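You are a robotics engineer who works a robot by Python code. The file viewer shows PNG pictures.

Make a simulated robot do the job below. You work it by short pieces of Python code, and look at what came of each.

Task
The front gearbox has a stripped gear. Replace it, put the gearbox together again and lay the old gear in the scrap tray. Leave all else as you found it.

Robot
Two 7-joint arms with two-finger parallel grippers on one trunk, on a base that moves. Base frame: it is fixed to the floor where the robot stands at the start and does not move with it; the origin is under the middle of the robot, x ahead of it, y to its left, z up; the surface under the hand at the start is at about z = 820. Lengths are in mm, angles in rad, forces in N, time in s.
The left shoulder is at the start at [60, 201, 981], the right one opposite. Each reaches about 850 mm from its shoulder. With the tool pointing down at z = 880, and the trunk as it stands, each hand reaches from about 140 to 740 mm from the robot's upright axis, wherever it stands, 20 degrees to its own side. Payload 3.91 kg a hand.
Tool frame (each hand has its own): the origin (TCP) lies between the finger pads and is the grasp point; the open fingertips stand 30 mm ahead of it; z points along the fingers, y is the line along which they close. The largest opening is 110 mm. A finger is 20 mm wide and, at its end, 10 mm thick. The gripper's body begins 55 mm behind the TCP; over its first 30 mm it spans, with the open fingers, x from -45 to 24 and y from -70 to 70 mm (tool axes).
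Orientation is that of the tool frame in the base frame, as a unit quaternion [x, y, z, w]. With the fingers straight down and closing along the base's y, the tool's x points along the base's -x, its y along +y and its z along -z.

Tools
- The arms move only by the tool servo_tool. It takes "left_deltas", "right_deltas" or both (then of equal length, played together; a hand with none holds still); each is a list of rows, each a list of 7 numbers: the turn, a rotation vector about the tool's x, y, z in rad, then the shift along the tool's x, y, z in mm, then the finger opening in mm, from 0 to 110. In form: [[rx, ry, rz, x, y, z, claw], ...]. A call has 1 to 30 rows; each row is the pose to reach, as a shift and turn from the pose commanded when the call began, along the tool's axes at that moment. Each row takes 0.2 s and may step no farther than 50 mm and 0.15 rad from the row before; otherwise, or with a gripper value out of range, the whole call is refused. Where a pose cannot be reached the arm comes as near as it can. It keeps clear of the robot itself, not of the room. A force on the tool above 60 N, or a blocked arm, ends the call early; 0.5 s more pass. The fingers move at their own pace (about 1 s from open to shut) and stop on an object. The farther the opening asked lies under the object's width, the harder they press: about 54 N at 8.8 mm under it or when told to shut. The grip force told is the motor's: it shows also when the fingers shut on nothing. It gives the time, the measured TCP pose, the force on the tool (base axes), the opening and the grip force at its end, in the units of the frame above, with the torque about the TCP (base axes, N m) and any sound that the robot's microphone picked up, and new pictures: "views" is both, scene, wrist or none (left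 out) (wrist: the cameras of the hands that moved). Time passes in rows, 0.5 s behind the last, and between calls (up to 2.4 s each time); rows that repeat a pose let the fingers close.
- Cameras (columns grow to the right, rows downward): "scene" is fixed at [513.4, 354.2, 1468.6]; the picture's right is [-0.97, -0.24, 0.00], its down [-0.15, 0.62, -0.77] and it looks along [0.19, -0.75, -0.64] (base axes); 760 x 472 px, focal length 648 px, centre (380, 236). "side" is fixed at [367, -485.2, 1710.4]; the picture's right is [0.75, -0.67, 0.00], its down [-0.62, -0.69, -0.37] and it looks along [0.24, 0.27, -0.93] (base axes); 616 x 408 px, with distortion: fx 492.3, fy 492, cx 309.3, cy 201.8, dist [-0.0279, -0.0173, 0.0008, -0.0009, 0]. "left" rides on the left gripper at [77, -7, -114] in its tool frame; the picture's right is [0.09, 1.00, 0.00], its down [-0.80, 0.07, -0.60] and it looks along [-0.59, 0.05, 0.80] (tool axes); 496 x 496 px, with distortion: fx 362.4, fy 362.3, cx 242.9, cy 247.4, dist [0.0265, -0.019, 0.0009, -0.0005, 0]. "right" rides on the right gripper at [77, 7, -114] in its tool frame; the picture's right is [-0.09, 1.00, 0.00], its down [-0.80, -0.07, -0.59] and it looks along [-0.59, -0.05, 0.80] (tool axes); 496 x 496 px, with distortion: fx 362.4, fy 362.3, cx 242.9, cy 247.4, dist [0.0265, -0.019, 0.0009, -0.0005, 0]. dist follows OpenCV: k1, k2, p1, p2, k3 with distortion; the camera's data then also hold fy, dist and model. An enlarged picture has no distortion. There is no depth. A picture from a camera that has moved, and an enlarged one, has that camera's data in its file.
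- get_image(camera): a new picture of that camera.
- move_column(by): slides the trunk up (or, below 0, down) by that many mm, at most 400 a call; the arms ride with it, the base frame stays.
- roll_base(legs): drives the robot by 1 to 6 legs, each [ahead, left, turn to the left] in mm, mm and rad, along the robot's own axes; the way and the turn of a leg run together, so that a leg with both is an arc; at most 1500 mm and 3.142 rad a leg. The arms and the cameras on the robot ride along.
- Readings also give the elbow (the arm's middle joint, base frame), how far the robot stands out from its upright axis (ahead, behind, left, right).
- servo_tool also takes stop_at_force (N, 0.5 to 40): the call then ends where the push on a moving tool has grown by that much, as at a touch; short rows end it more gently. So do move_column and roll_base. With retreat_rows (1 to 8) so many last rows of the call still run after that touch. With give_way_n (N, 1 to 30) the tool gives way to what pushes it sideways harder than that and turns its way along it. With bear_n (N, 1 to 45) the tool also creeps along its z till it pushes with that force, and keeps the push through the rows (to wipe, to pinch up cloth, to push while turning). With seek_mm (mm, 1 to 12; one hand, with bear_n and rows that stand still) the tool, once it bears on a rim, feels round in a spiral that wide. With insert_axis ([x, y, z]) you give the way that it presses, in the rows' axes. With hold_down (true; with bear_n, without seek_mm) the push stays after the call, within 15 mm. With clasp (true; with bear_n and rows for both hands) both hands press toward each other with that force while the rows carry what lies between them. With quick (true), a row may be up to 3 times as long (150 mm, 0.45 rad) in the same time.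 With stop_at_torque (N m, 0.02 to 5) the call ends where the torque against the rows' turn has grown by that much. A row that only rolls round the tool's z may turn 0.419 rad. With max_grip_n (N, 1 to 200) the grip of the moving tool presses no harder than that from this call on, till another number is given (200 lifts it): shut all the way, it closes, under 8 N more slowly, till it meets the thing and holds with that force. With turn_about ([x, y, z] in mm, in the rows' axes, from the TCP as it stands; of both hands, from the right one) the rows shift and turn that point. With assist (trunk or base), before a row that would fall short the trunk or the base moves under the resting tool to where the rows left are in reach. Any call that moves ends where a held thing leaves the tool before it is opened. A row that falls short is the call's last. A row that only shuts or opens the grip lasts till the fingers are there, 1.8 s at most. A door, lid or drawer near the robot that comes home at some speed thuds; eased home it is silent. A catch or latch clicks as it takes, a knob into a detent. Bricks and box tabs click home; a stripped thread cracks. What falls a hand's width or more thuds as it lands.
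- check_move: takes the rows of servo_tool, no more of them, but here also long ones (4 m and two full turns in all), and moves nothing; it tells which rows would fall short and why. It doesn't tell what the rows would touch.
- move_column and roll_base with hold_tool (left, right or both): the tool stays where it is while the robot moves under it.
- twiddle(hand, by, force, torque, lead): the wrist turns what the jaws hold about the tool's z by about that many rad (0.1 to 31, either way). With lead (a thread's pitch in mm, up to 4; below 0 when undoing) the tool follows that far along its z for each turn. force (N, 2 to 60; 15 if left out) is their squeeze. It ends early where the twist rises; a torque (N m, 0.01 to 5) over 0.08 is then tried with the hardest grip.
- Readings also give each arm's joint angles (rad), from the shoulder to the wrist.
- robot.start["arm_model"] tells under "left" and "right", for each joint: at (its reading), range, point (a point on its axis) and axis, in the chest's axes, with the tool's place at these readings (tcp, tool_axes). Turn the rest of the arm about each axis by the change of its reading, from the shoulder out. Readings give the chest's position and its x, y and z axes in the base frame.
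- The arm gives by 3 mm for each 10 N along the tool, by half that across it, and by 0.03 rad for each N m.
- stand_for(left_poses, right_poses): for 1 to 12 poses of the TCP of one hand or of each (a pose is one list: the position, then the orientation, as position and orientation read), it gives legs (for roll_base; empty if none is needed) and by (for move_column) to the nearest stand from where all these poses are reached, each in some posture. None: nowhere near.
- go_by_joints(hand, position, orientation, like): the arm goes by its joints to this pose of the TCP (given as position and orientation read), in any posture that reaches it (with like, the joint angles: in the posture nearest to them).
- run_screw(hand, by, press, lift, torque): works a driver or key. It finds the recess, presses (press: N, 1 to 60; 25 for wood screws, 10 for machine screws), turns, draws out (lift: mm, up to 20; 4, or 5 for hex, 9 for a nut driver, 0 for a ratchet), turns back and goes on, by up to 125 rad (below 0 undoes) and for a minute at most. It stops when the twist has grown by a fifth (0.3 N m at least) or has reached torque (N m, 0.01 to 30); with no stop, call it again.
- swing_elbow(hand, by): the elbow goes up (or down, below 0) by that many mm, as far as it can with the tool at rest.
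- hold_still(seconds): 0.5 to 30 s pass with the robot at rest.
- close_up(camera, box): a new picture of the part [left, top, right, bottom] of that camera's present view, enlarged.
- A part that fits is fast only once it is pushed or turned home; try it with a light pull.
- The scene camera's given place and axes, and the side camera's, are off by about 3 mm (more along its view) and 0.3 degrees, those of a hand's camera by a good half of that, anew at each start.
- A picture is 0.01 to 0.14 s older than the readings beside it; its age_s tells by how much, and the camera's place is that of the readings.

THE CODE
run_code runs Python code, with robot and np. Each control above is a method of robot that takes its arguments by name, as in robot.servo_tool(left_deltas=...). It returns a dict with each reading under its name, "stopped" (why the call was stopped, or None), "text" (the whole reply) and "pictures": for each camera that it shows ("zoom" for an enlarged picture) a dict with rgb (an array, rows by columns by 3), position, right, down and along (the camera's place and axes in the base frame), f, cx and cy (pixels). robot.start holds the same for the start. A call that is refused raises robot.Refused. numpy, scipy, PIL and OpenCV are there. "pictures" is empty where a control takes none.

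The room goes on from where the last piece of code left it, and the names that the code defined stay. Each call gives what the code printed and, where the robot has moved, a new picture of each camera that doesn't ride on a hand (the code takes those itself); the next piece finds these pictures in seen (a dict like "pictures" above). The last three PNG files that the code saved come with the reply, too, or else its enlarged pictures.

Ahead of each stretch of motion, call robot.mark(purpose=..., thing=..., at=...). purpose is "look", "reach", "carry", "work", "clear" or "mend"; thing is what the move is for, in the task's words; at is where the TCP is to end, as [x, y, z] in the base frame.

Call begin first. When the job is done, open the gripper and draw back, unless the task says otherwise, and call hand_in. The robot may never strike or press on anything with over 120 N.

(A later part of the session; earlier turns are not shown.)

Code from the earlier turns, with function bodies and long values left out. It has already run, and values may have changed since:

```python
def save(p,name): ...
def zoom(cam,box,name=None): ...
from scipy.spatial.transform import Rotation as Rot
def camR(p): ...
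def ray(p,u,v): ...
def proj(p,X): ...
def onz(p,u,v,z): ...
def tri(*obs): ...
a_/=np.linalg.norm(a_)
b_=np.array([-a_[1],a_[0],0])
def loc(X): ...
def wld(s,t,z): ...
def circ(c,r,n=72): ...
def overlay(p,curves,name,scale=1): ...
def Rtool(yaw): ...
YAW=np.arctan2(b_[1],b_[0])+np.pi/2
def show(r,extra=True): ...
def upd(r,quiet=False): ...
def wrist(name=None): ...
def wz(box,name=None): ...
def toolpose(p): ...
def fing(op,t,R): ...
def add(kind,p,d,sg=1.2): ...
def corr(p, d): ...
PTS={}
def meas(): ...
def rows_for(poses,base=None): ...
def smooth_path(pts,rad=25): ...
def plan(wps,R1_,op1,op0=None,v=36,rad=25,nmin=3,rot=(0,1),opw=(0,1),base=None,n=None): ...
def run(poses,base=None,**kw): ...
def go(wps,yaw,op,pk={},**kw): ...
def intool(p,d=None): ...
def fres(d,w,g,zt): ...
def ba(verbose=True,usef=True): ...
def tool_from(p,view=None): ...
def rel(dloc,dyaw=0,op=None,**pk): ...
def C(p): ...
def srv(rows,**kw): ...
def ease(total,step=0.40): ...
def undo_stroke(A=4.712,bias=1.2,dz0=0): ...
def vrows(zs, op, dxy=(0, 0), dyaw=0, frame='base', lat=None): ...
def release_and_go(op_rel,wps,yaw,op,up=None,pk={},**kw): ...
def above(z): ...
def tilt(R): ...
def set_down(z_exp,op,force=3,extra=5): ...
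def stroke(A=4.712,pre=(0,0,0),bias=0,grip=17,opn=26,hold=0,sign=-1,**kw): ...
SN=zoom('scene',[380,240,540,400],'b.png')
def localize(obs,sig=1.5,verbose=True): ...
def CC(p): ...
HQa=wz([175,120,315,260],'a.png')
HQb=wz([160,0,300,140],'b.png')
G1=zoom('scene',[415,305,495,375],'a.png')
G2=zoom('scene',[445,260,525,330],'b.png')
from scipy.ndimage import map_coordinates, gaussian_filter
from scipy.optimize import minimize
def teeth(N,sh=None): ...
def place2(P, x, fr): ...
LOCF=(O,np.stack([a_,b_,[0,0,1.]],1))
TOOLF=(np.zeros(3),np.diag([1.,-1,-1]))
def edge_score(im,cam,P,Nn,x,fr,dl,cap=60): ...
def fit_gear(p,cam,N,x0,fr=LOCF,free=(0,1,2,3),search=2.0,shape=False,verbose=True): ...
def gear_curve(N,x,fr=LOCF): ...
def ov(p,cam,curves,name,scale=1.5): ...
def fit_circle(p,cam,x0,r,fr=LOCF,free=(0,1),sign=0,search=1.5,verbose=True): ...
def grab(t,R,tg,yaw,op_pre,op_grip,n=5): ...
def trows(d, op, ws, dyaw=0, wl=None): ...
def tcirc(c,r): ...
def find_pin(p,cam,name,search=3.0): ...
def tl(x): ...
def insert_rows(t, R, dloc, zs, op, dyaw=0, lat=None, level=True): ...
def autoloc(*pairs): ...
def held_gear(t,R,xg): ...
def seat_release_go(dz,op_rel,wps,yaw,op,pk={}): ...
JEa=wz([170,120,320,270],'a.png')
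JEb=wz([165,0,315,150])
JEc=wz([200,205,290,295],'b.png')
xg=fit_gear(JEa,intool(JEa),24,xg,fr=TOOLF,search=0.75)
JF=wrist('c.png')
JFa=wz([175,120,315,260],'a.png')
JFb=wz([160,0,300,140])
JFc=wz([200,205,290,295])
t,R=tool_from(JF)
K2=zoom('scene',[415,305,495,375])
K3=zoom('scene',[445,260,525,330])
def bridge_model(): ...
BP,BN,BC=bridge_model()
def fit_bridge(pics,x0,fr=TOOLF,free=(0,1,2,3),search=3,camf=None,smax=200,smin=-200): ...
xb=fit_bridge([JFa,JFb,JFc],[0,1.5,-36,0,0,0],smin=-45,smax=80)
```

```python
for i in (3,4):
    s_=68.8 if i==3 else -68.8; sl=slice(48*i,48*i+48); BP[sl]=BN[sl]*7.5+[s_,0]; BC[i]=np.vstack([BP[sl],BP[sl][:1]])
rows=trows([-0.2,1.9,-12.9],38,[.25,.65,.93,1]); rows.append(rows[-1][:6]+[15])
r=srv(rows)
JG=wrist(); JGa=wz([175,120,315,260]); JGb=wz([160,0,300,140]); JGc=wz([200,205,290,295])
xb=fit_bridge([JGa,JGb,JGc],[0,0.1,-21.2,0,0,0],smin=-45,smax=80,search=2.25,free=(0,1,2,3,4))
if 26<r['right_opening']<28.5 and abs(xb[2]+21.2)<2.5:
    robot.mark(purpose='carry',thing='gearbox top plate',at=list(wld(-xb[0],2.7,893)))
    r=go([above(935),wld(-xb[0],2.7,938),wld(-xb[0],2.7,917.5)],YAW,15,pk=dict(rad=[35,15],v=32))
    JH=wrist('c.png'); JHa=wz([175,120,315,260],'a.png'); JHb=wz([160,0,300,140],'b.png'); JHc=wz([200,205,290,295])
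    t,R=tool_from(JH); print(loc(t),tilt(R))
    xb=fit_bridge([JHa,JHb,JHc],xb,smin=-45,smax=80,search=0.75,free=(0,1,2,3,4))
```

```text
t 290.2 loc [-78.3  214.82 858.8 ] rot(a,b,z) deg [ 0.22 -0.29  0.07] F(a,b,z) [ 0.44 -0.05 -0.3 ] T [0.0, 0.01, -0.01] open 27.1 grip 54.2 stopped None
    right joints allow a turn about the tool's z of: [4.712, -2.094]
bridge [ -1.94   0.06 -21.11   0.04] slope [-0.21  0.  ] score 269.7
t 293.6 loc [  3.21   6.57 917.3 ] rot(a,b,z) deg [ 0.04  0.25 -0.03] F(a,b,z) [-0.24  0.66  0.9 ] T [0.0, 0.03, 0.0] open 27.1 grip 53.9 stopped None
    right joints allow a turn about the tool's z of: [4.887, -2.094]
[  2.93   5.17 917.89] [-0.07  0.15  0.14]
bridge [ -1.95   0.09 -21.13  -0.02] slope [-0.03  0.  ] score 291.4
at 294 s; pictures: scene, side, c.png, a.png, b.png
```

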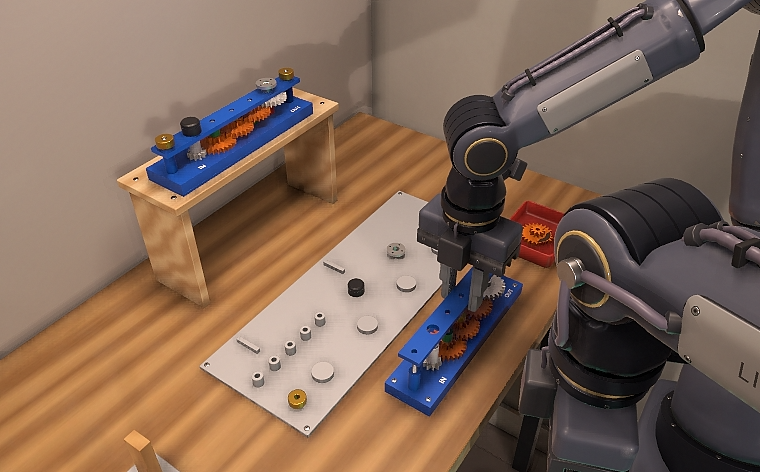

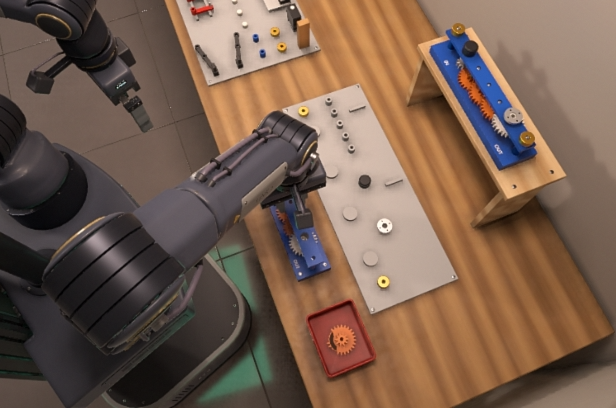

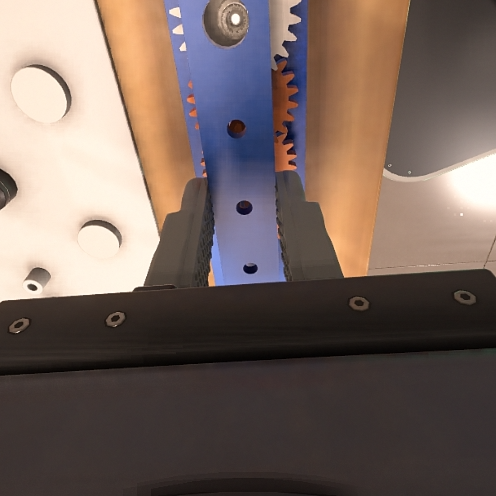

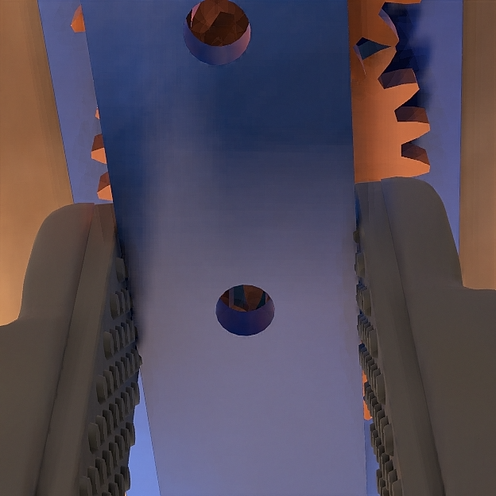

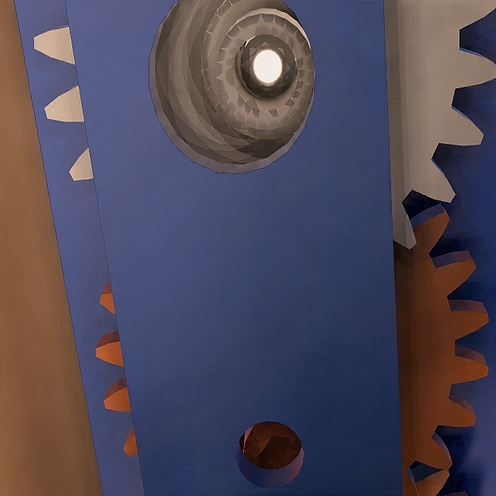

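```python
JHd=wz([0,50,100,150]); 
def pad_obs(p,name):
    X=loc(PTS[name]); cam=C(p); c_=fit_circle(p,cam,X,[14.0],search=3,verbose=False); uv=proj(cam,wld(*c_)); return (p,name,uv[0],uv[1])
ref=[]
def bridge_state():
    A=wz([160,0,300,140]); B=wz([0,50,100,150]); uv,sc=find_pin(A,C(A),'p4')
    t,R=localize([(A,'p4',uv[0],uv[1]),pad_obs(B,'pad2')])
    c=loc(t+R@tl(xb)); ax=R@np.array([np.cos(np.radians(xb[3])),-np.sin(np.radians(xb[3])),0]); yw=np.degrees(np.arctan2(ax@b_,ax@a_))
    print('hand: bridge centre',c,'yaw',round(yw,2),'pitch',round(np.degrees(ax[2]),2),'pin score',round(sc,2))
    Z1=zoom('scene',[385,305,475,385]); Z2=zoom('scene',[455,235,535,305])
    x=fit_bridge([Z1,Z2],[c[0],c[1],c[2],yw,0,0],fr=LOCF,free=(0,1,3),search=1.5,camf=C)
    return t,R,c,yw,x,Z1,Z2
t,R,c,yw,x,Z1,Z2=bridge_state()
ov(Z1,C(Z1),[place2(c_,x,LOCF) for c_ in BC]+[[PTS['sIN']]],'a.png',1.2); ov(Z2,C(Z2),[place2(c_,x,LOCF) for c_ in BC],'b.png',1.2)
x0=fit_bridge([SN],[0,2.8,871.6,0,0,0],fr=LOCF,free=(0,1,3),search=1.5,camf=C)
```

```text
TCP [  3.49   5.22 917.6 ] tilt [-0.08  0.12  0.16] res [-0.4 -0.5  0.3  0.1] d [-0.14 -0.55 -0.1 ]
hand: bridge centre [  1.49   5.28 896.47] yaw 0.14 pitch -0.12 pin score 1.48
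bridge [  1.39   5.45 896.47  -0.07] slope [0. 0.] score 252.0
bridge [  0.15   3.33 871.6    0.12] slope [0. 0.] score 266.2
at 294 s; pictures: a.png, b.png
```

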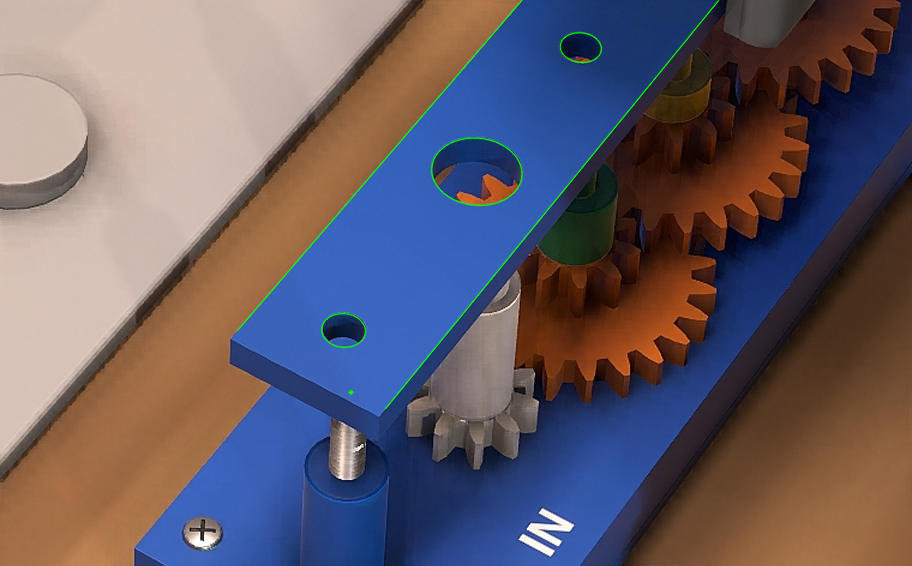

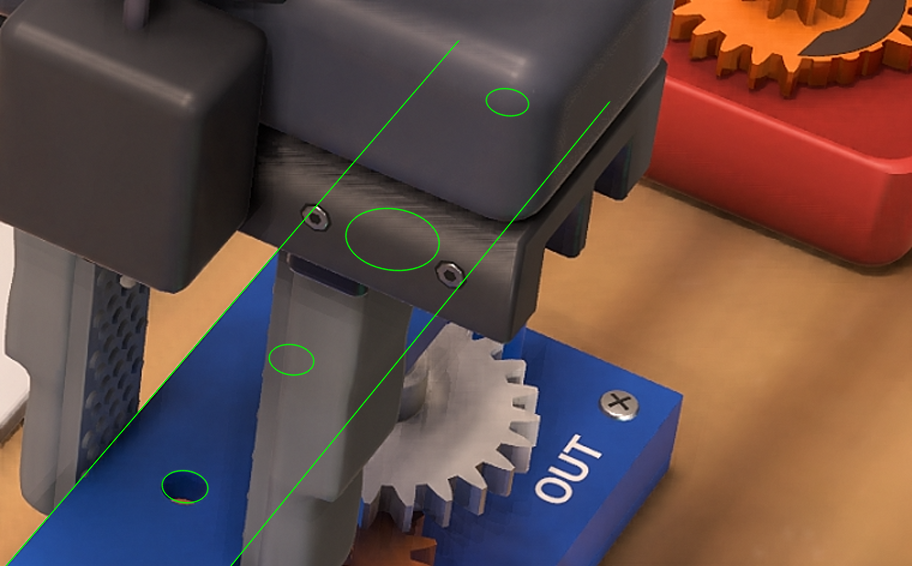

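```python
r=srv(insert_rows(t,R,(-1.25,-2.2),[-1.5,-3.2,-4.3],15,lat=[.5,.9,1],level=False))
t,R,c,yw,x,Z1,Z2=bridge_state(); ov(Z1,C(Z1),[place2(c_,x,LOCF) for c_ in BC],'a.png',1.2)
```

```text
t 294.7 loc [  1.22   2.74 912.2 ] rot(a,b,z) deg [ 0.04  0.25 -0.03] F(a,b,z) [ 0.34  0.23 -0.4 ] T [-0.02, 0.0, 0.01] open 27.1 grip 54.1 stopped None
    right joints allow a turn about the tool's z of: [5.061, -2.094]
TCP [  2.26   2.19 912.59] tilt [-0.02  0.11  0.15] res [-0.1 -0.5  0.6  0.1] d [ 0.77 -0.52  0.19]
hand: bridge centre [  0.26   2.26 891.46] yaw 0.13 pitch -0.11 pin score 1.48
bridge [  0.14   2.4  891.46  -0.06] slope [0. 0.] score 255.1
at 295 s; pictures: scene, side, a.png
```

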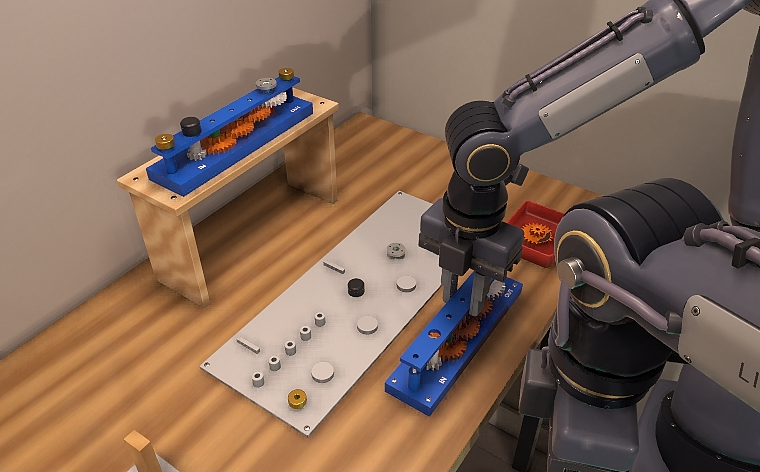

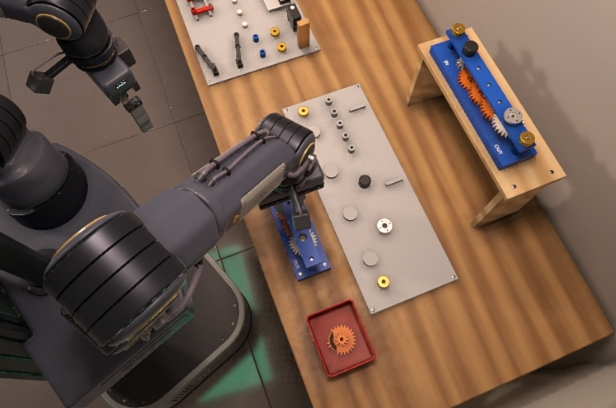

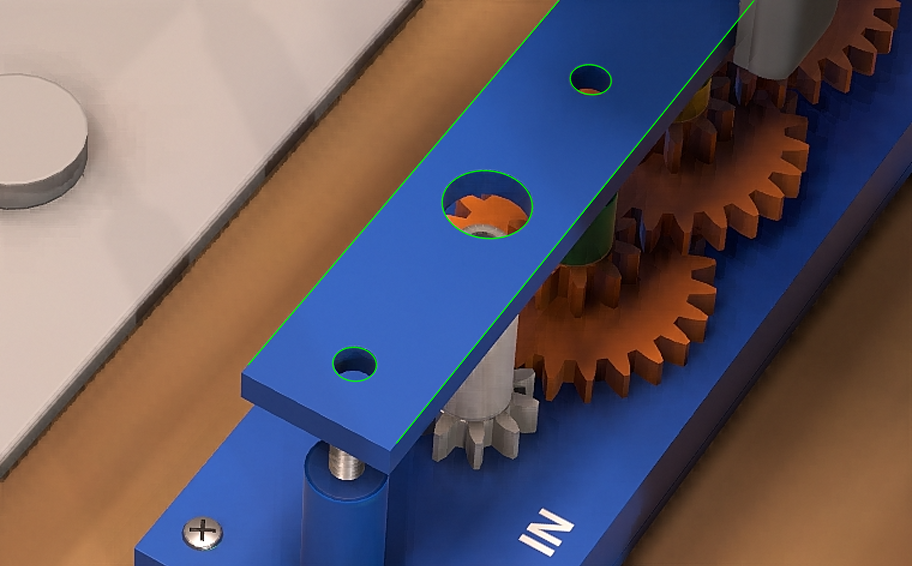

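```python
r=srv(insert_rows(t,R,(-0.2,0.45),[-0.7,-1.7,-3,-4.5,-7,-10,-12,-13.3,-14.6,-16.5,-18.5,-20,-21],15,lat=[1],level=False),stop_at_force=7)
t,R,c,yw,x,Z1,Z2=bridge_state(); save(Z1,'a.png'); JI=wz([160,0,300,140],'b.png'); zoom('scene',[385,245,535,405],'c.png');
```

```text
t 297.4 loc [  0.67   1.36 899.3 ] rot(a,b,z) deg [ 0.03 -0.16  0.07] F(a,b,z) [ 1.69  0.63 -0.1 ] T [-0.03, 0.01, -0.05] open 27.1 grip 54.2 stopped stopped in row 11 (right hand): the force on the tool changed by as much as was asked; the commanded pose now lies on the row's line, as far along as the tool got
    right joints allow a turn about the tool's z of: [4.887, -2.269] | stopped in row 11 (right hand): the force on the tool changed by as much as was asked; the commanded pose now lies on the row's line, as far along as the tool got
TCP [  1.41   1.99 899.54] tilt [-0.12 -0.31  0.17] res [-0.3 -0.2  0.9 -0. ] d [ 0.92 -0.39  0.62]
hand: bridge centre [ -0.43   2.02 878.39] yaw 0.15 pitch 0.31 pin score 1.56
bridge [ -1.17   2.09 878.39   0.09] slope [0. 0.] score 236.4
at 297 s; pictures: scene, side, a.png, b.png, c.png
```

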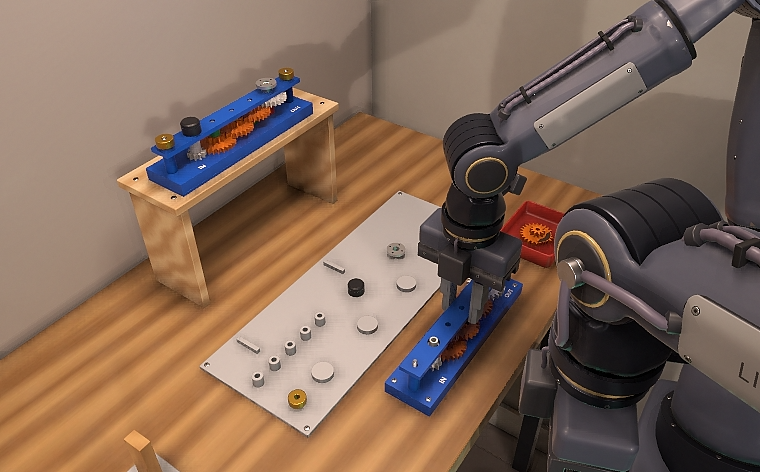

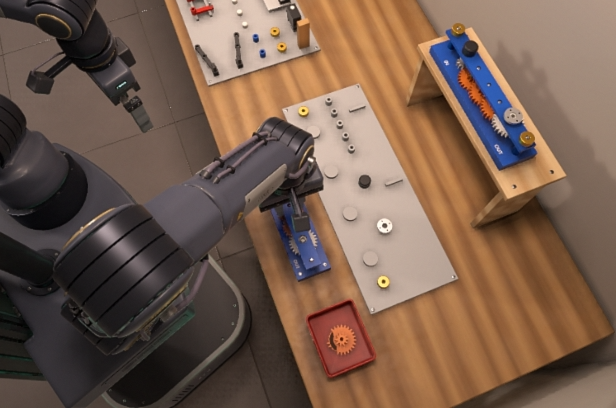

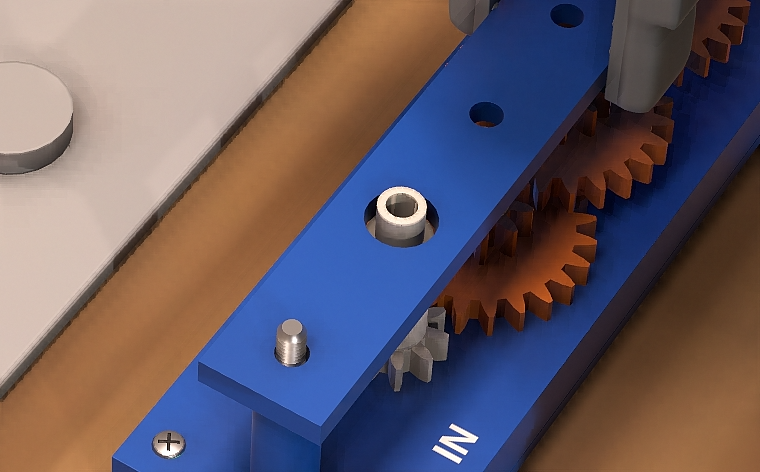

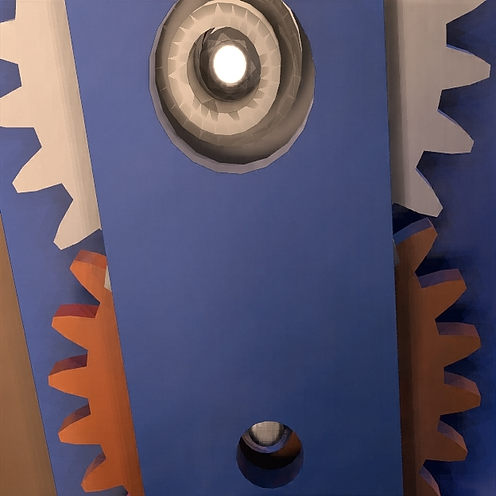

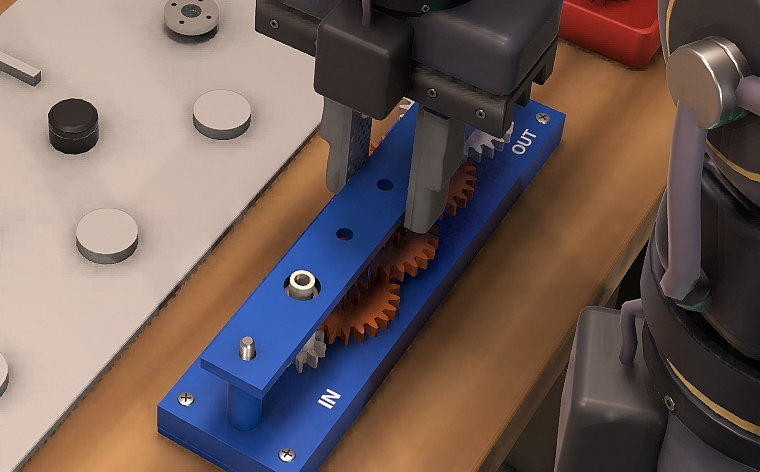

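```python
r=srv(insert_rows(t,R,(0.55,0.85),[0.5,0.2,-0.7,-1.8,-3.2,-5,-6.5,-7.7],15,lat=[.7,1],level=False),stop_at_force=8)
t,R,c,yw,x,Z1,Z2=bridge_state(); save(Z1,'a.png'); JI=wz([160,0,300,140],'b.png'); zoom('scene',[385,245,535,405],'c.png');
```

```text
t 299.1 loc [  0.81   2.69 898.2 ] rot(a,b,z) deg [-0.04 -0.25  0.07] F(a,b,z) [ 1.27 -1.13 -0.3 ] T [-0.01, 0.0, -0.04] open 27.1 grip 54.2 stopped stopped in row 6 (right hand): the force on the tool changed by as much as was asked; the commanded pose now lies on the row's line, as far along as the tool got
    right joints allow a turn about the tool's z of: [4.887, -2.269] | stopped in row 6 (right hand): the force on the tool changed by as much as was asked; the commanded pose now lies on the row's line, as far along as the tool got
TCP [  1.77   3.05 898.86] tilt [-0.06 -0.16  0.18] res [-0.1 -0.9  0.6  0.9] d [ 0.75 -0.08  0.22]
hand: bridge centre [ -0.12   3.11 877.72] yaw 0.16 pitch 0.16 pin score 1.56
bridge [ -0.23   3.3  877.72   0.12] slope [0. 0.] score 260.1
at 299 s; pictures: scene, side, a.png, b.png, c.png
```

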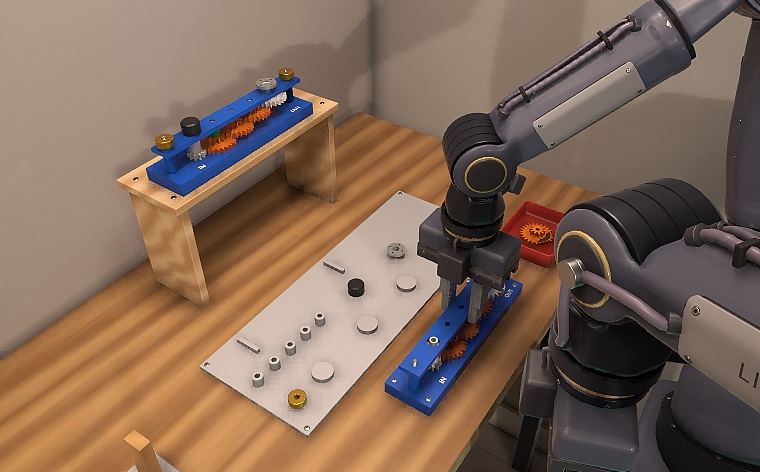

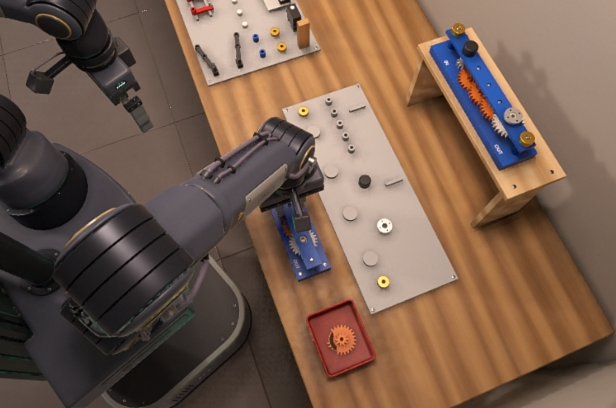

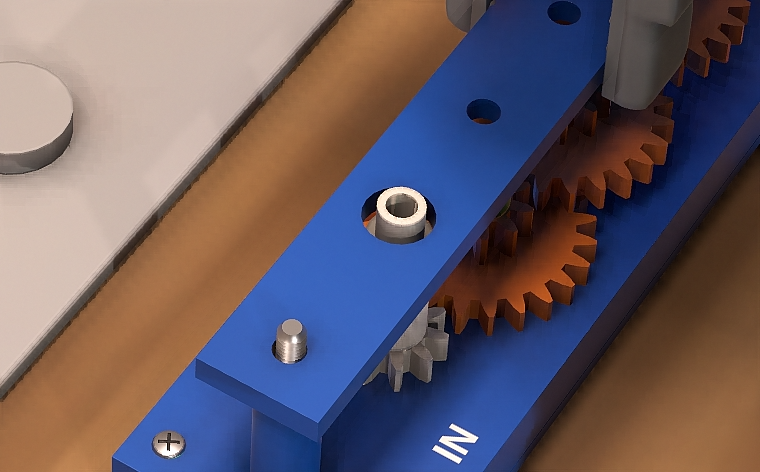

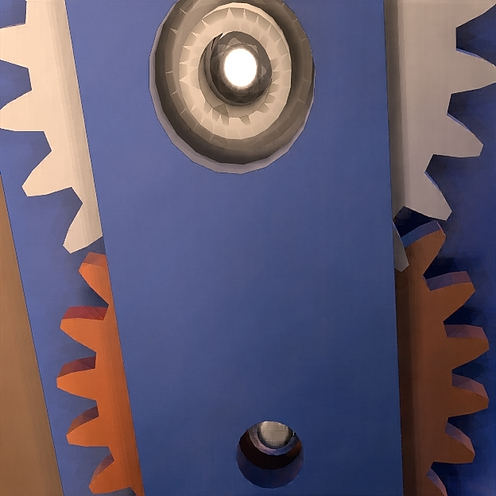

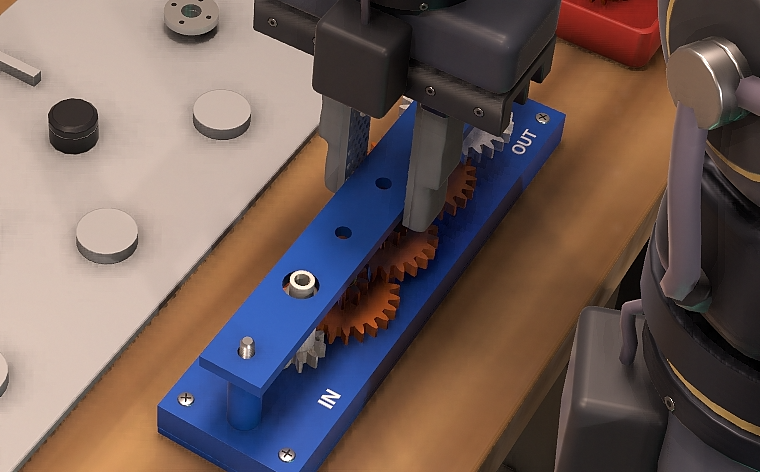

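```python
Rr=Rot.from_matrix(R); rows=[]
for dt,dz in [(-0.2,-0.6),(-0.45,-1.0),(-0.7,-1.3),(-0.8,-1.6),(-0.55,-2.0),(-0.45,-3.0),(-0.45,-4.5),(-0.45,-6),(-0.45,-7.2)]:
    d=Rr.inv().apply(a_*0.2+b_*dt+np.array([0,0,dz])); rows.append([0,0,0,*d,15])
r=srv(rows,stop_at_force=10)
t,R,c,yw,x,Z1,Z2=bridge_state(); save(Z1,'a.png'); JI=wz([160,0,300,140],'b.png'); zoom('scene',[385,245,535,405],'c.png');
```

```text
t 301.2 loc [  0.66   3.38 892.2 ] rot(a,b,z) deg [ 0.03 -0.16 -0.03] F(a,b,z) [-1.33  0.14  1.9 ] T [-0.09, 0.03, -0.09] open 27.1 grip 53.8 stopped None
    right joints allow a turn about the tool's z of: [4.887, -2.269]
TCP [  1.63   3.14 892.69] tilt [-0.05 -0.26  0.11] res [-0.5 -0.3  0.7  0.3] d [ 0.27 -0.09  0.5 ]
hand: bridge centre [ -0.23   3.21 871.55] yaw 0.09 pitch 0.26 pin score 1.44
bridge [ -0.57   3.43 871.55   0.04] slope [0. 0.] score 230.0
at 301 s; pictures: scene, side, a.png, b.png, c.png
```

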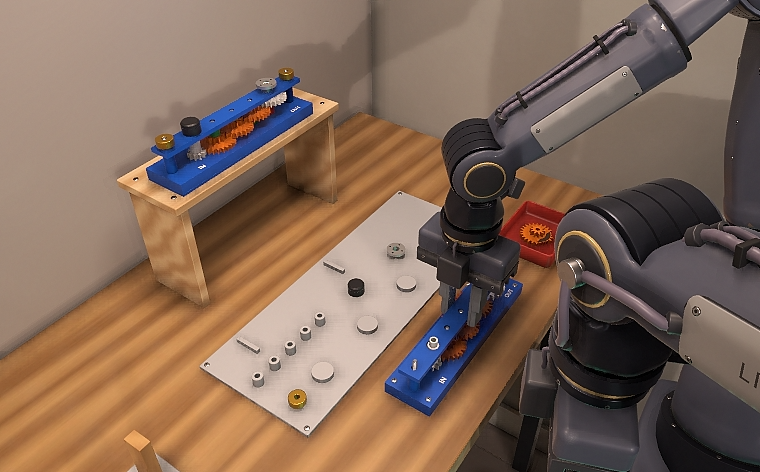

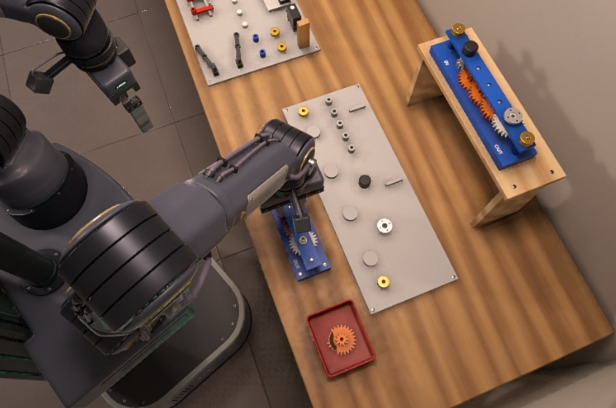

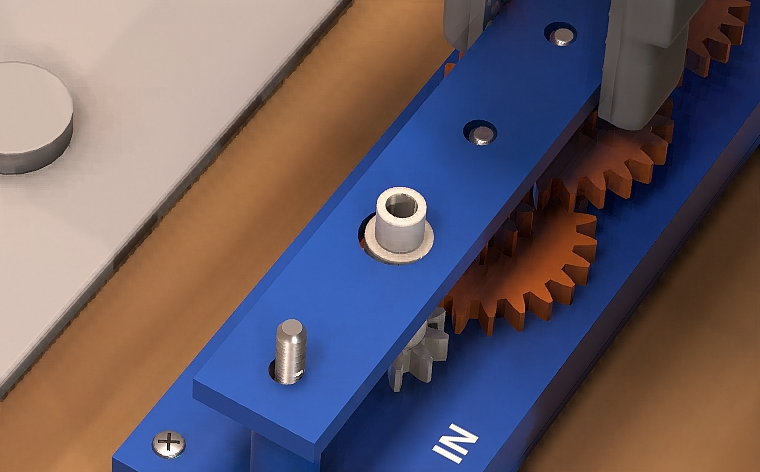

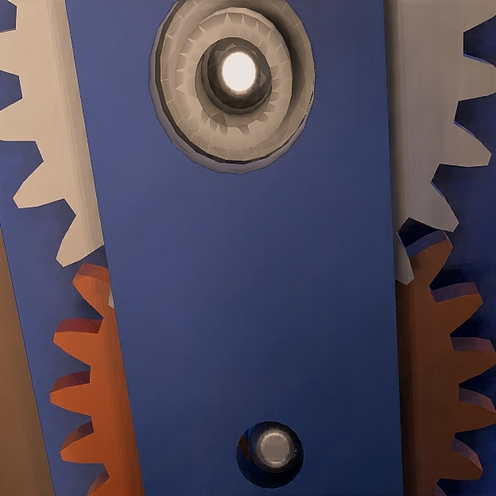

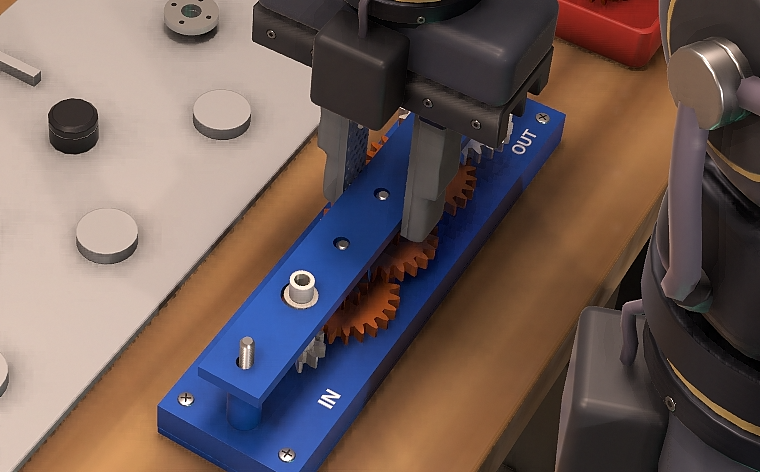

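```python
robot.mark(purpose='reach',thing='thumb nut at IN',at=list(wld(-200,108,859)))
YP=YAW+np.radians(60)
r=release_and_go(36,[above(935),wld(-200,108,930),wld(-200,108,874)],YP,32,pk=dict(rad=[25,35],rot=(0.12,1)))
JJ=wrist('c.png'); JJa=wz([185,130,305,250])
def nut_model():
    th=np.radians(np.arange(12)*30.); V=11*np.c_[np.cos(th),np.sin(th)]; P=[];N=[]
    for i in range(12):
        A,B=V[i],V[(i+1)%12]; n=(A+B)/np.linalg.norm(A+B)
        for u in (.15,.38,.62,.85): P.append(A+(B-A)*u); N.append(n)
    th=np.linspace(0,2*np.pi,24,endpoint=False); n=np.c_[np.cos(th),np.sin(th)]
    return np.vstack([P,n*3.45]),np.vstack([N,n]),[np.vstack([V,V[:1]]),circ([0,0,0],3.45)[:,:2]]
NP_,NN_,NC=nut_model()
def fit_nut(p,cam,x0,fr=TOOLF,free=(0,1,3),search=3):
    rgb=np.asarray(p['rgb']).astype(float); x=np.array(x0,float); free=list(free)
    def sc(im,y,dl):
        uv=proj(cam,np.vstack([place2(NP_-NN_*dl,y,fr),place2(NP_+NN_*dl,y,fr)])); n=len(NP_)
        v=np.stack([map_coordinates(im[...,k],[uv[:,1],uv[:,0]],order=1,mode='nearest') for k in range(3)],1)
        return np.mean(np.tanh(np.abs(v[:n]-v[n:]).sum(1)/100))
    im=gaussian_filter(rgb,(1.5,1.5,0)); g=np.arange(-search,search+.01,0.5)
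    x=max((np.array([x[0]+dx,x[1]+dy,x[2],ph]) for dx in g for dy in g for ph in (-15,-7.5,0,7.5)),key=lambda y:sc(im,y,0.45))
    im=gaussian_filter(rgb,(1,1,0))
    def f(v): y=x.copy(); y[free]=v; return -sc(im,y,0.3)
    v0=x[free]; s=minimize(f,v0,method='Nelder-Mead',options=dict(initial_simplex=np.vstack([v0,v0+np.diag(np.array([.2,.2,.6,2])[free])]),xatol=.005,fatol=1e-4)); x[free]=s.x
    print('nut',x,'score',round(-s.fun,2)); return x
t,R=tool_from(JJ); print(loc(t),tilt(R))
xn=fit_nut(JJa,intool(JJa),[0,0,837.3-t[2],0],search=4)
ov(JJa,intool(JJa),[place2(c_,xn,TOOLF) for c_ in NC],'a.png')
K4=zoom('scene',[380,240,540,400],'b.png'); x=fit_bridge([K4],[0,2.8,871.6,0,0,0],fr=LOCF,free=(0,1,3),search=1.5,camf=C)
```

```text
t 305.3 loc [-200.62  107.16  872.1 ] rot(a,b,z) deg [ 0.14  0.2  60.12] F(a,b,z) [0.02 0.22 0.5 ] T [0.01, -0.02, 0.01] open 32.0 grip 0.0 stopped None
    right joints allow a turn about the tool's z of: [5.236, -1.571]
[-200.52  107.82  872.69] [ 0.12  0.14 60.09]
nut [ -0.8    0.22 -35.39 -11.67] score 0.7
bridge [ -0.28   3.56 871.6   -0.01] slope [0. 0.] score 252.6
at 305 s; pictures: scene, side, c.png, a.png, b.png
```

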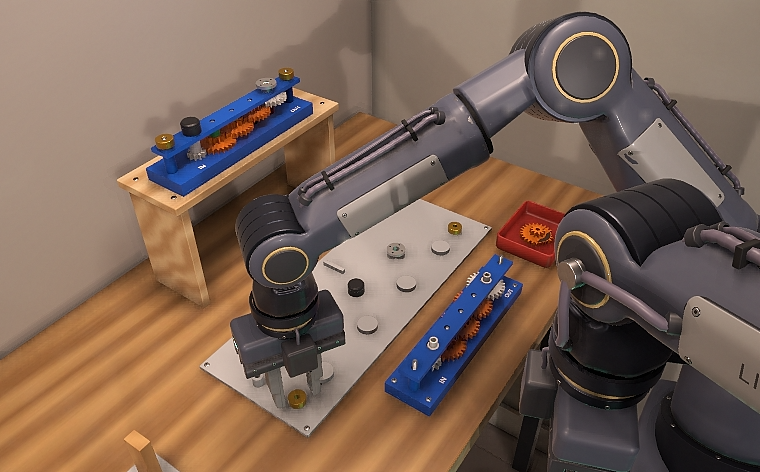

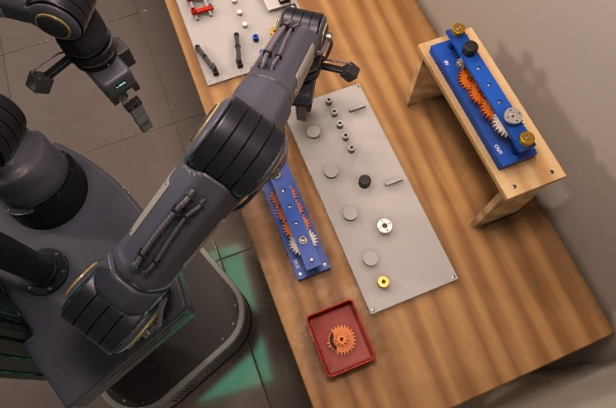

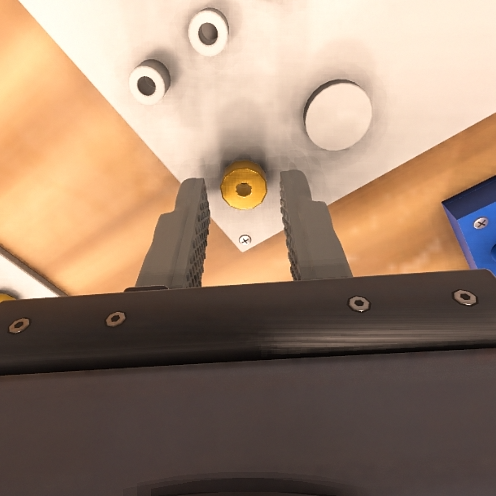

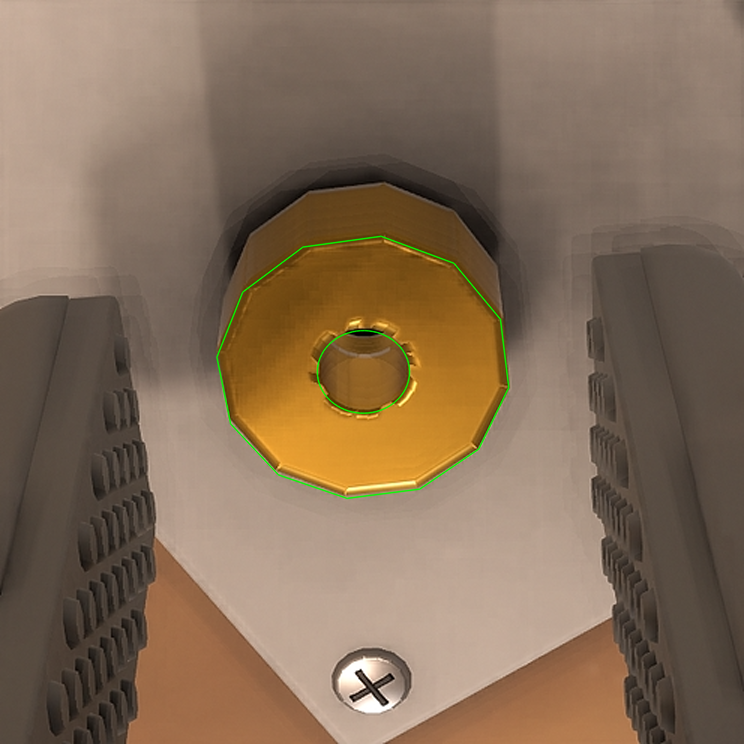

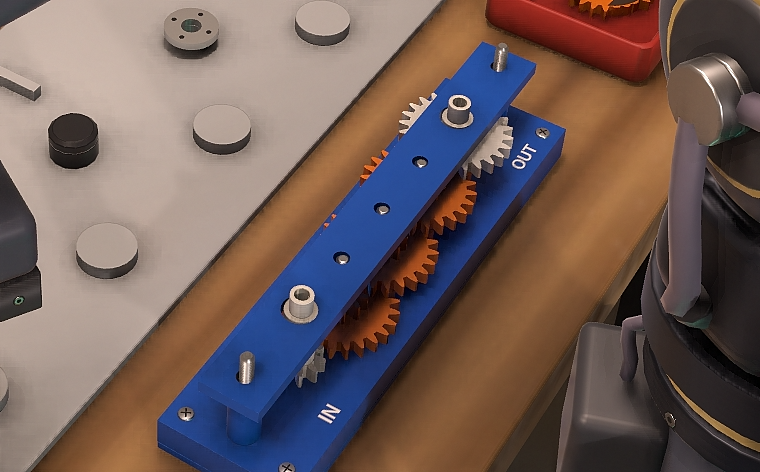

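```python
rows=trows([-0.6,0.1,-14.2],32,[.25,.65,.93,1],dyaw=np.radians(3.3)); rows.append(rows[-1][:6]+[16])
r=srv(rows)
JK=wrist(); JKa=wz([185,140,305,260]); t,R=tool_from(JK); zt=837.3-(t[2]+meas()[0][2])/2
xn=fit_nut(JKa,intool(JKa),[0,0.1,zt,15],search=2)
if 19<r['right_opening']<22.5:
    robot.mark(purpose='carry',thing='thumb nut at IN',at=list(wld(-110.2,2.8,909)))
    YT=YAW+np.radians(115); off=Rtool(YT).apply([xn[0],0,0])
    r=go([above(940),wld(-110.2,2.8,942)-off,wld(-110.2,2.8,923)-off],YT,16,pk=dict(rad=[35,15],v=30,rot=(0.05,0.9)))
    JL=wrist('c.png'); JLa=wz([185,110,305,230],'a.png'); Z=zoom('scene',[385,335,455,395],'b.png')
    t,R=tool_from(JL); print(loc(t),tilt(R),r['right_joint angles'])
```

```text
t 306.9 loc [-200.58  107.06  858.2 ] rot(a,b,z) deg [ 0.04  0.27 63.25] F(a,b,z) [-0.76 -0.82 -0.3 ] T [-0.03, -0.01, 0.0] open 19.4 grip 19.5 stopped None
    right joints allow a turn about the tool's z of: [5.236, -1.396]
nut [  1.37  -0.01 -21.72   7.45] score 0.54
t 309.8 loc [-108.32    1.74  923.5 ] rot(a,b,z) deg [ -0.04  -0.3  115.36] F(a,b,z) [-0.15 -0.16 -0.9 ] T [-0.04, 0.02, 0.0] open 19.4 grip 19.3 stopped None
    right joints allow a turn about the tool's z of: [6.283, -0.524]
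[-109.89    2.32  924.46] [ -0.02  -0.23 115.45] [0.01, 0.449, 0.44, 1.831, -0.574, 1.119, -2.506]
at 310 s; pictures: scene, side, c.png, a.png, b.png
```

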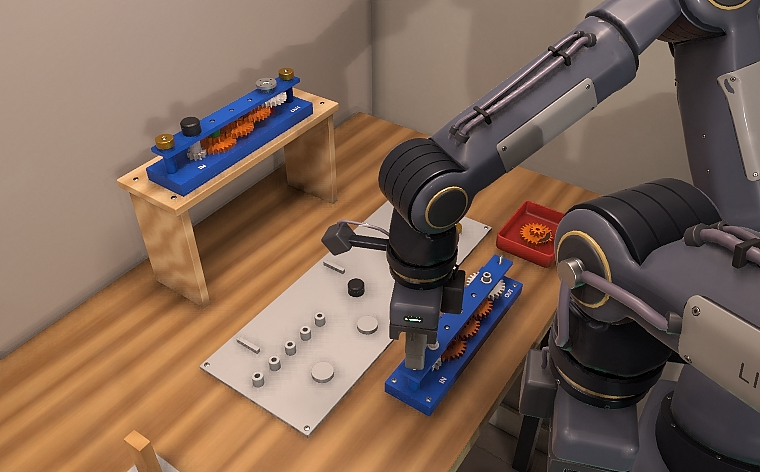

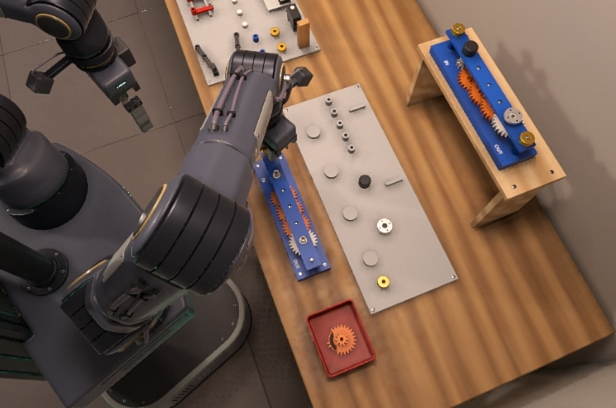

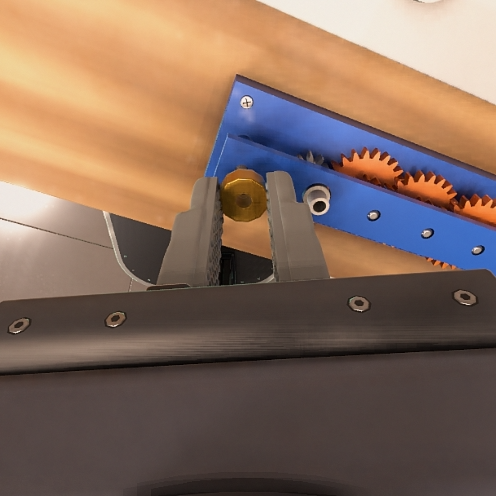

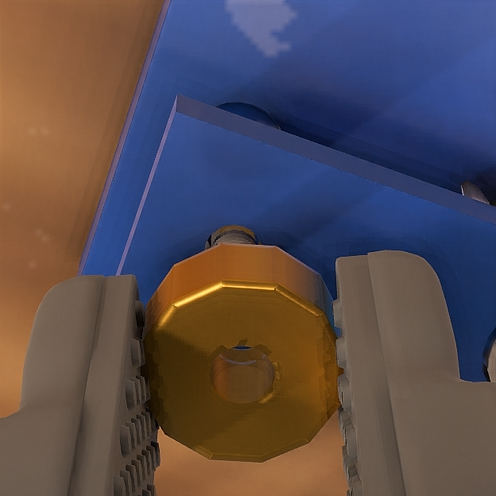

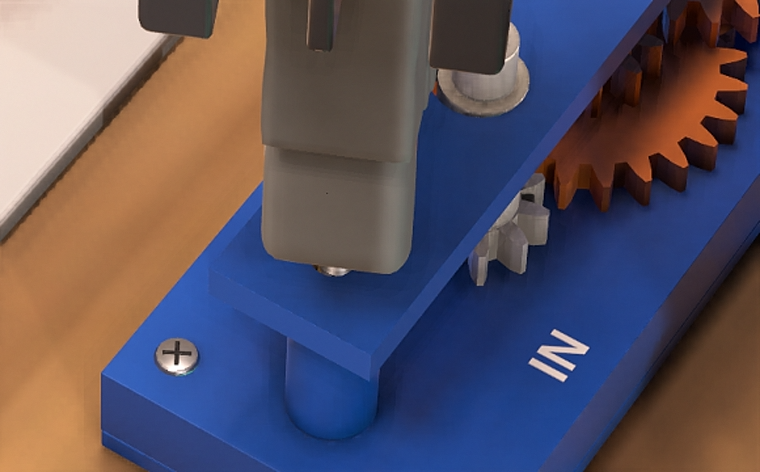

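```python
JLb=wz([200,60,300,160],'b.png'); JLc=wz([355,160,495,300],'c.png')
print(proj(C(JLb),PTS['scrA']))
xn=fit_nut(JLa,intool(JLa),xn,search=0.5); ov(JLa,intool(JLa),[place2(c_,xn,TOOLF) for c_ in NC],'a.png')
for nm in ('p1','p2','p3'): print(nm,find_pin(JLc,C(JLc),nm),proj(C(JLc),PTS[nm]))
```

```text
[237.83 204.7 ]
nut [  1.06   0.12 -21.72   3.42] score 0.57
p1 (array([ 66.68, 196.89]), np.float64(1.2084834169383283)) [ 67.5  195.79]
p2 (array([254.68, 259.82]), np.float64(0.9511064637151081)) [253.43 259.72]
p3 (array([433.53, 322.85]), np.float64(0.8289074583525136)) [426.8  319.34]
at 310 s; pictures: b.png, c.png, a.png
```

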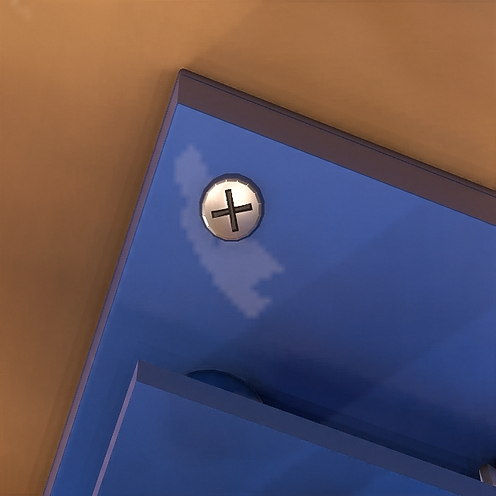

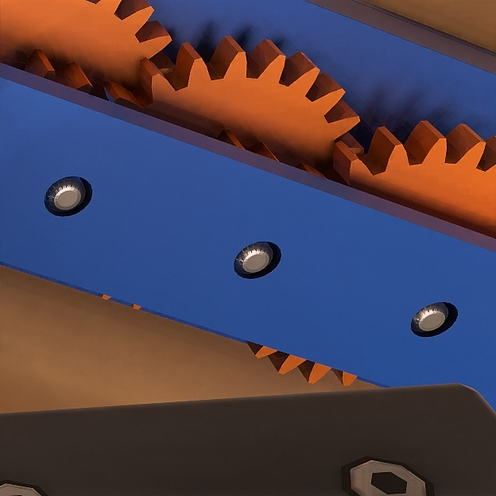

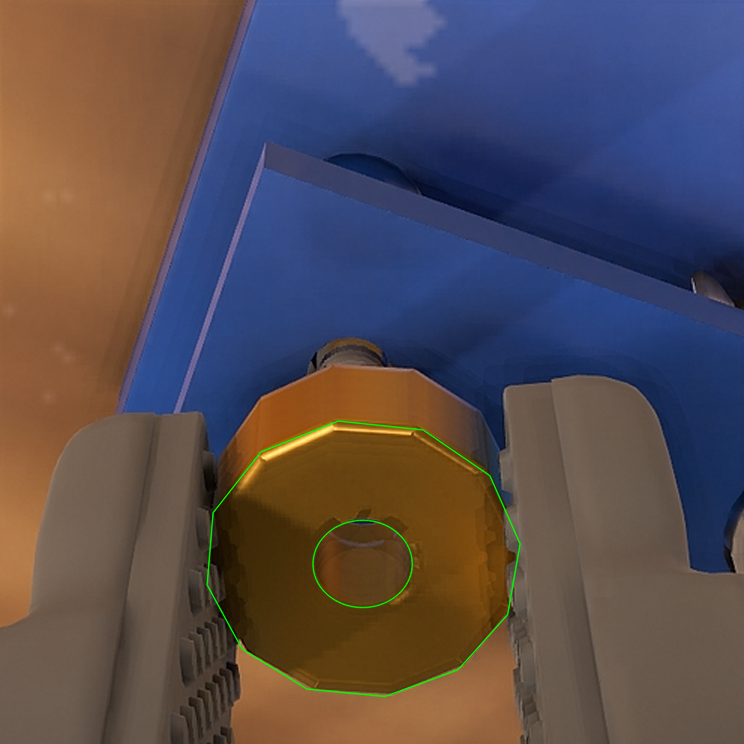

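```python
t,R=localize([(JLb,'scrA',232,210),(JLc,'p1',66,197),(JLc,'p2',256,261),(JLc,'p3',432,321)])
xn[0]=1.2; cn=loc(t+R@np.array([xn[0],-xn[1],33.7])); d=loc(PTS['sIN'])-cn; print('nut bottom',cn,'to go',d)
r=srv(insert_rows(t,R,(0.8*d[0],0.8*d[1]),[-2,-4,-5.5,-7,-8.5,-10.5,-12.5,-14,-15.5,-17,-18.5],16,lat=[.6,1],level=False),stop_at_force=8)
JM=wrist(); JMa=wz([185,140,305,260],'a.png'); JMb=wz([200,40,300,140],'b.png'); Z=zoom('scene',[385,335,455,395],'c.png')
t,R=tool_from(JM); print(loc(t),tilt(R))
```

```text
TCP [-109.6     2.46  923.52] tilt [  0.01  -0.3  115.28] res [ 1.8 -1.9  1.7  1.3 -1.3  0.9 -2.8  0.2] d [ 0.5  -0.44  0.74]
nut bottom [-110.15    3.63  889.83] to go [-0.07 -0.83 -5.39]
t 312.8 loc [-109.55    1.6   909.9 ] rot(a,b,z) deg [  0.03  -0.19 115.13] F(a,b,z) [ 0.94  2.06 -0.8 ] T [0.0, -0.09, -0.03] open 19.4 grip 19.3 stopped stopped in row 11 (right hand): the force on the tool changed by as much as was asked; the commanded pose now lies on the row's line, as far along as the tool got
    right joints allow a turn about the tool's z of: [6.283, -0.873] | stopped in row 11 (right hand): the force on the tool changed by as much as was asked; the commanded pose now lies on the row's line, as far along as the tool got
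[-109.53    0.93  909.81] [  0.06  -0.19 115.23]
at 313 s; pictures: scene, side, a.png, b.png, c.png
```

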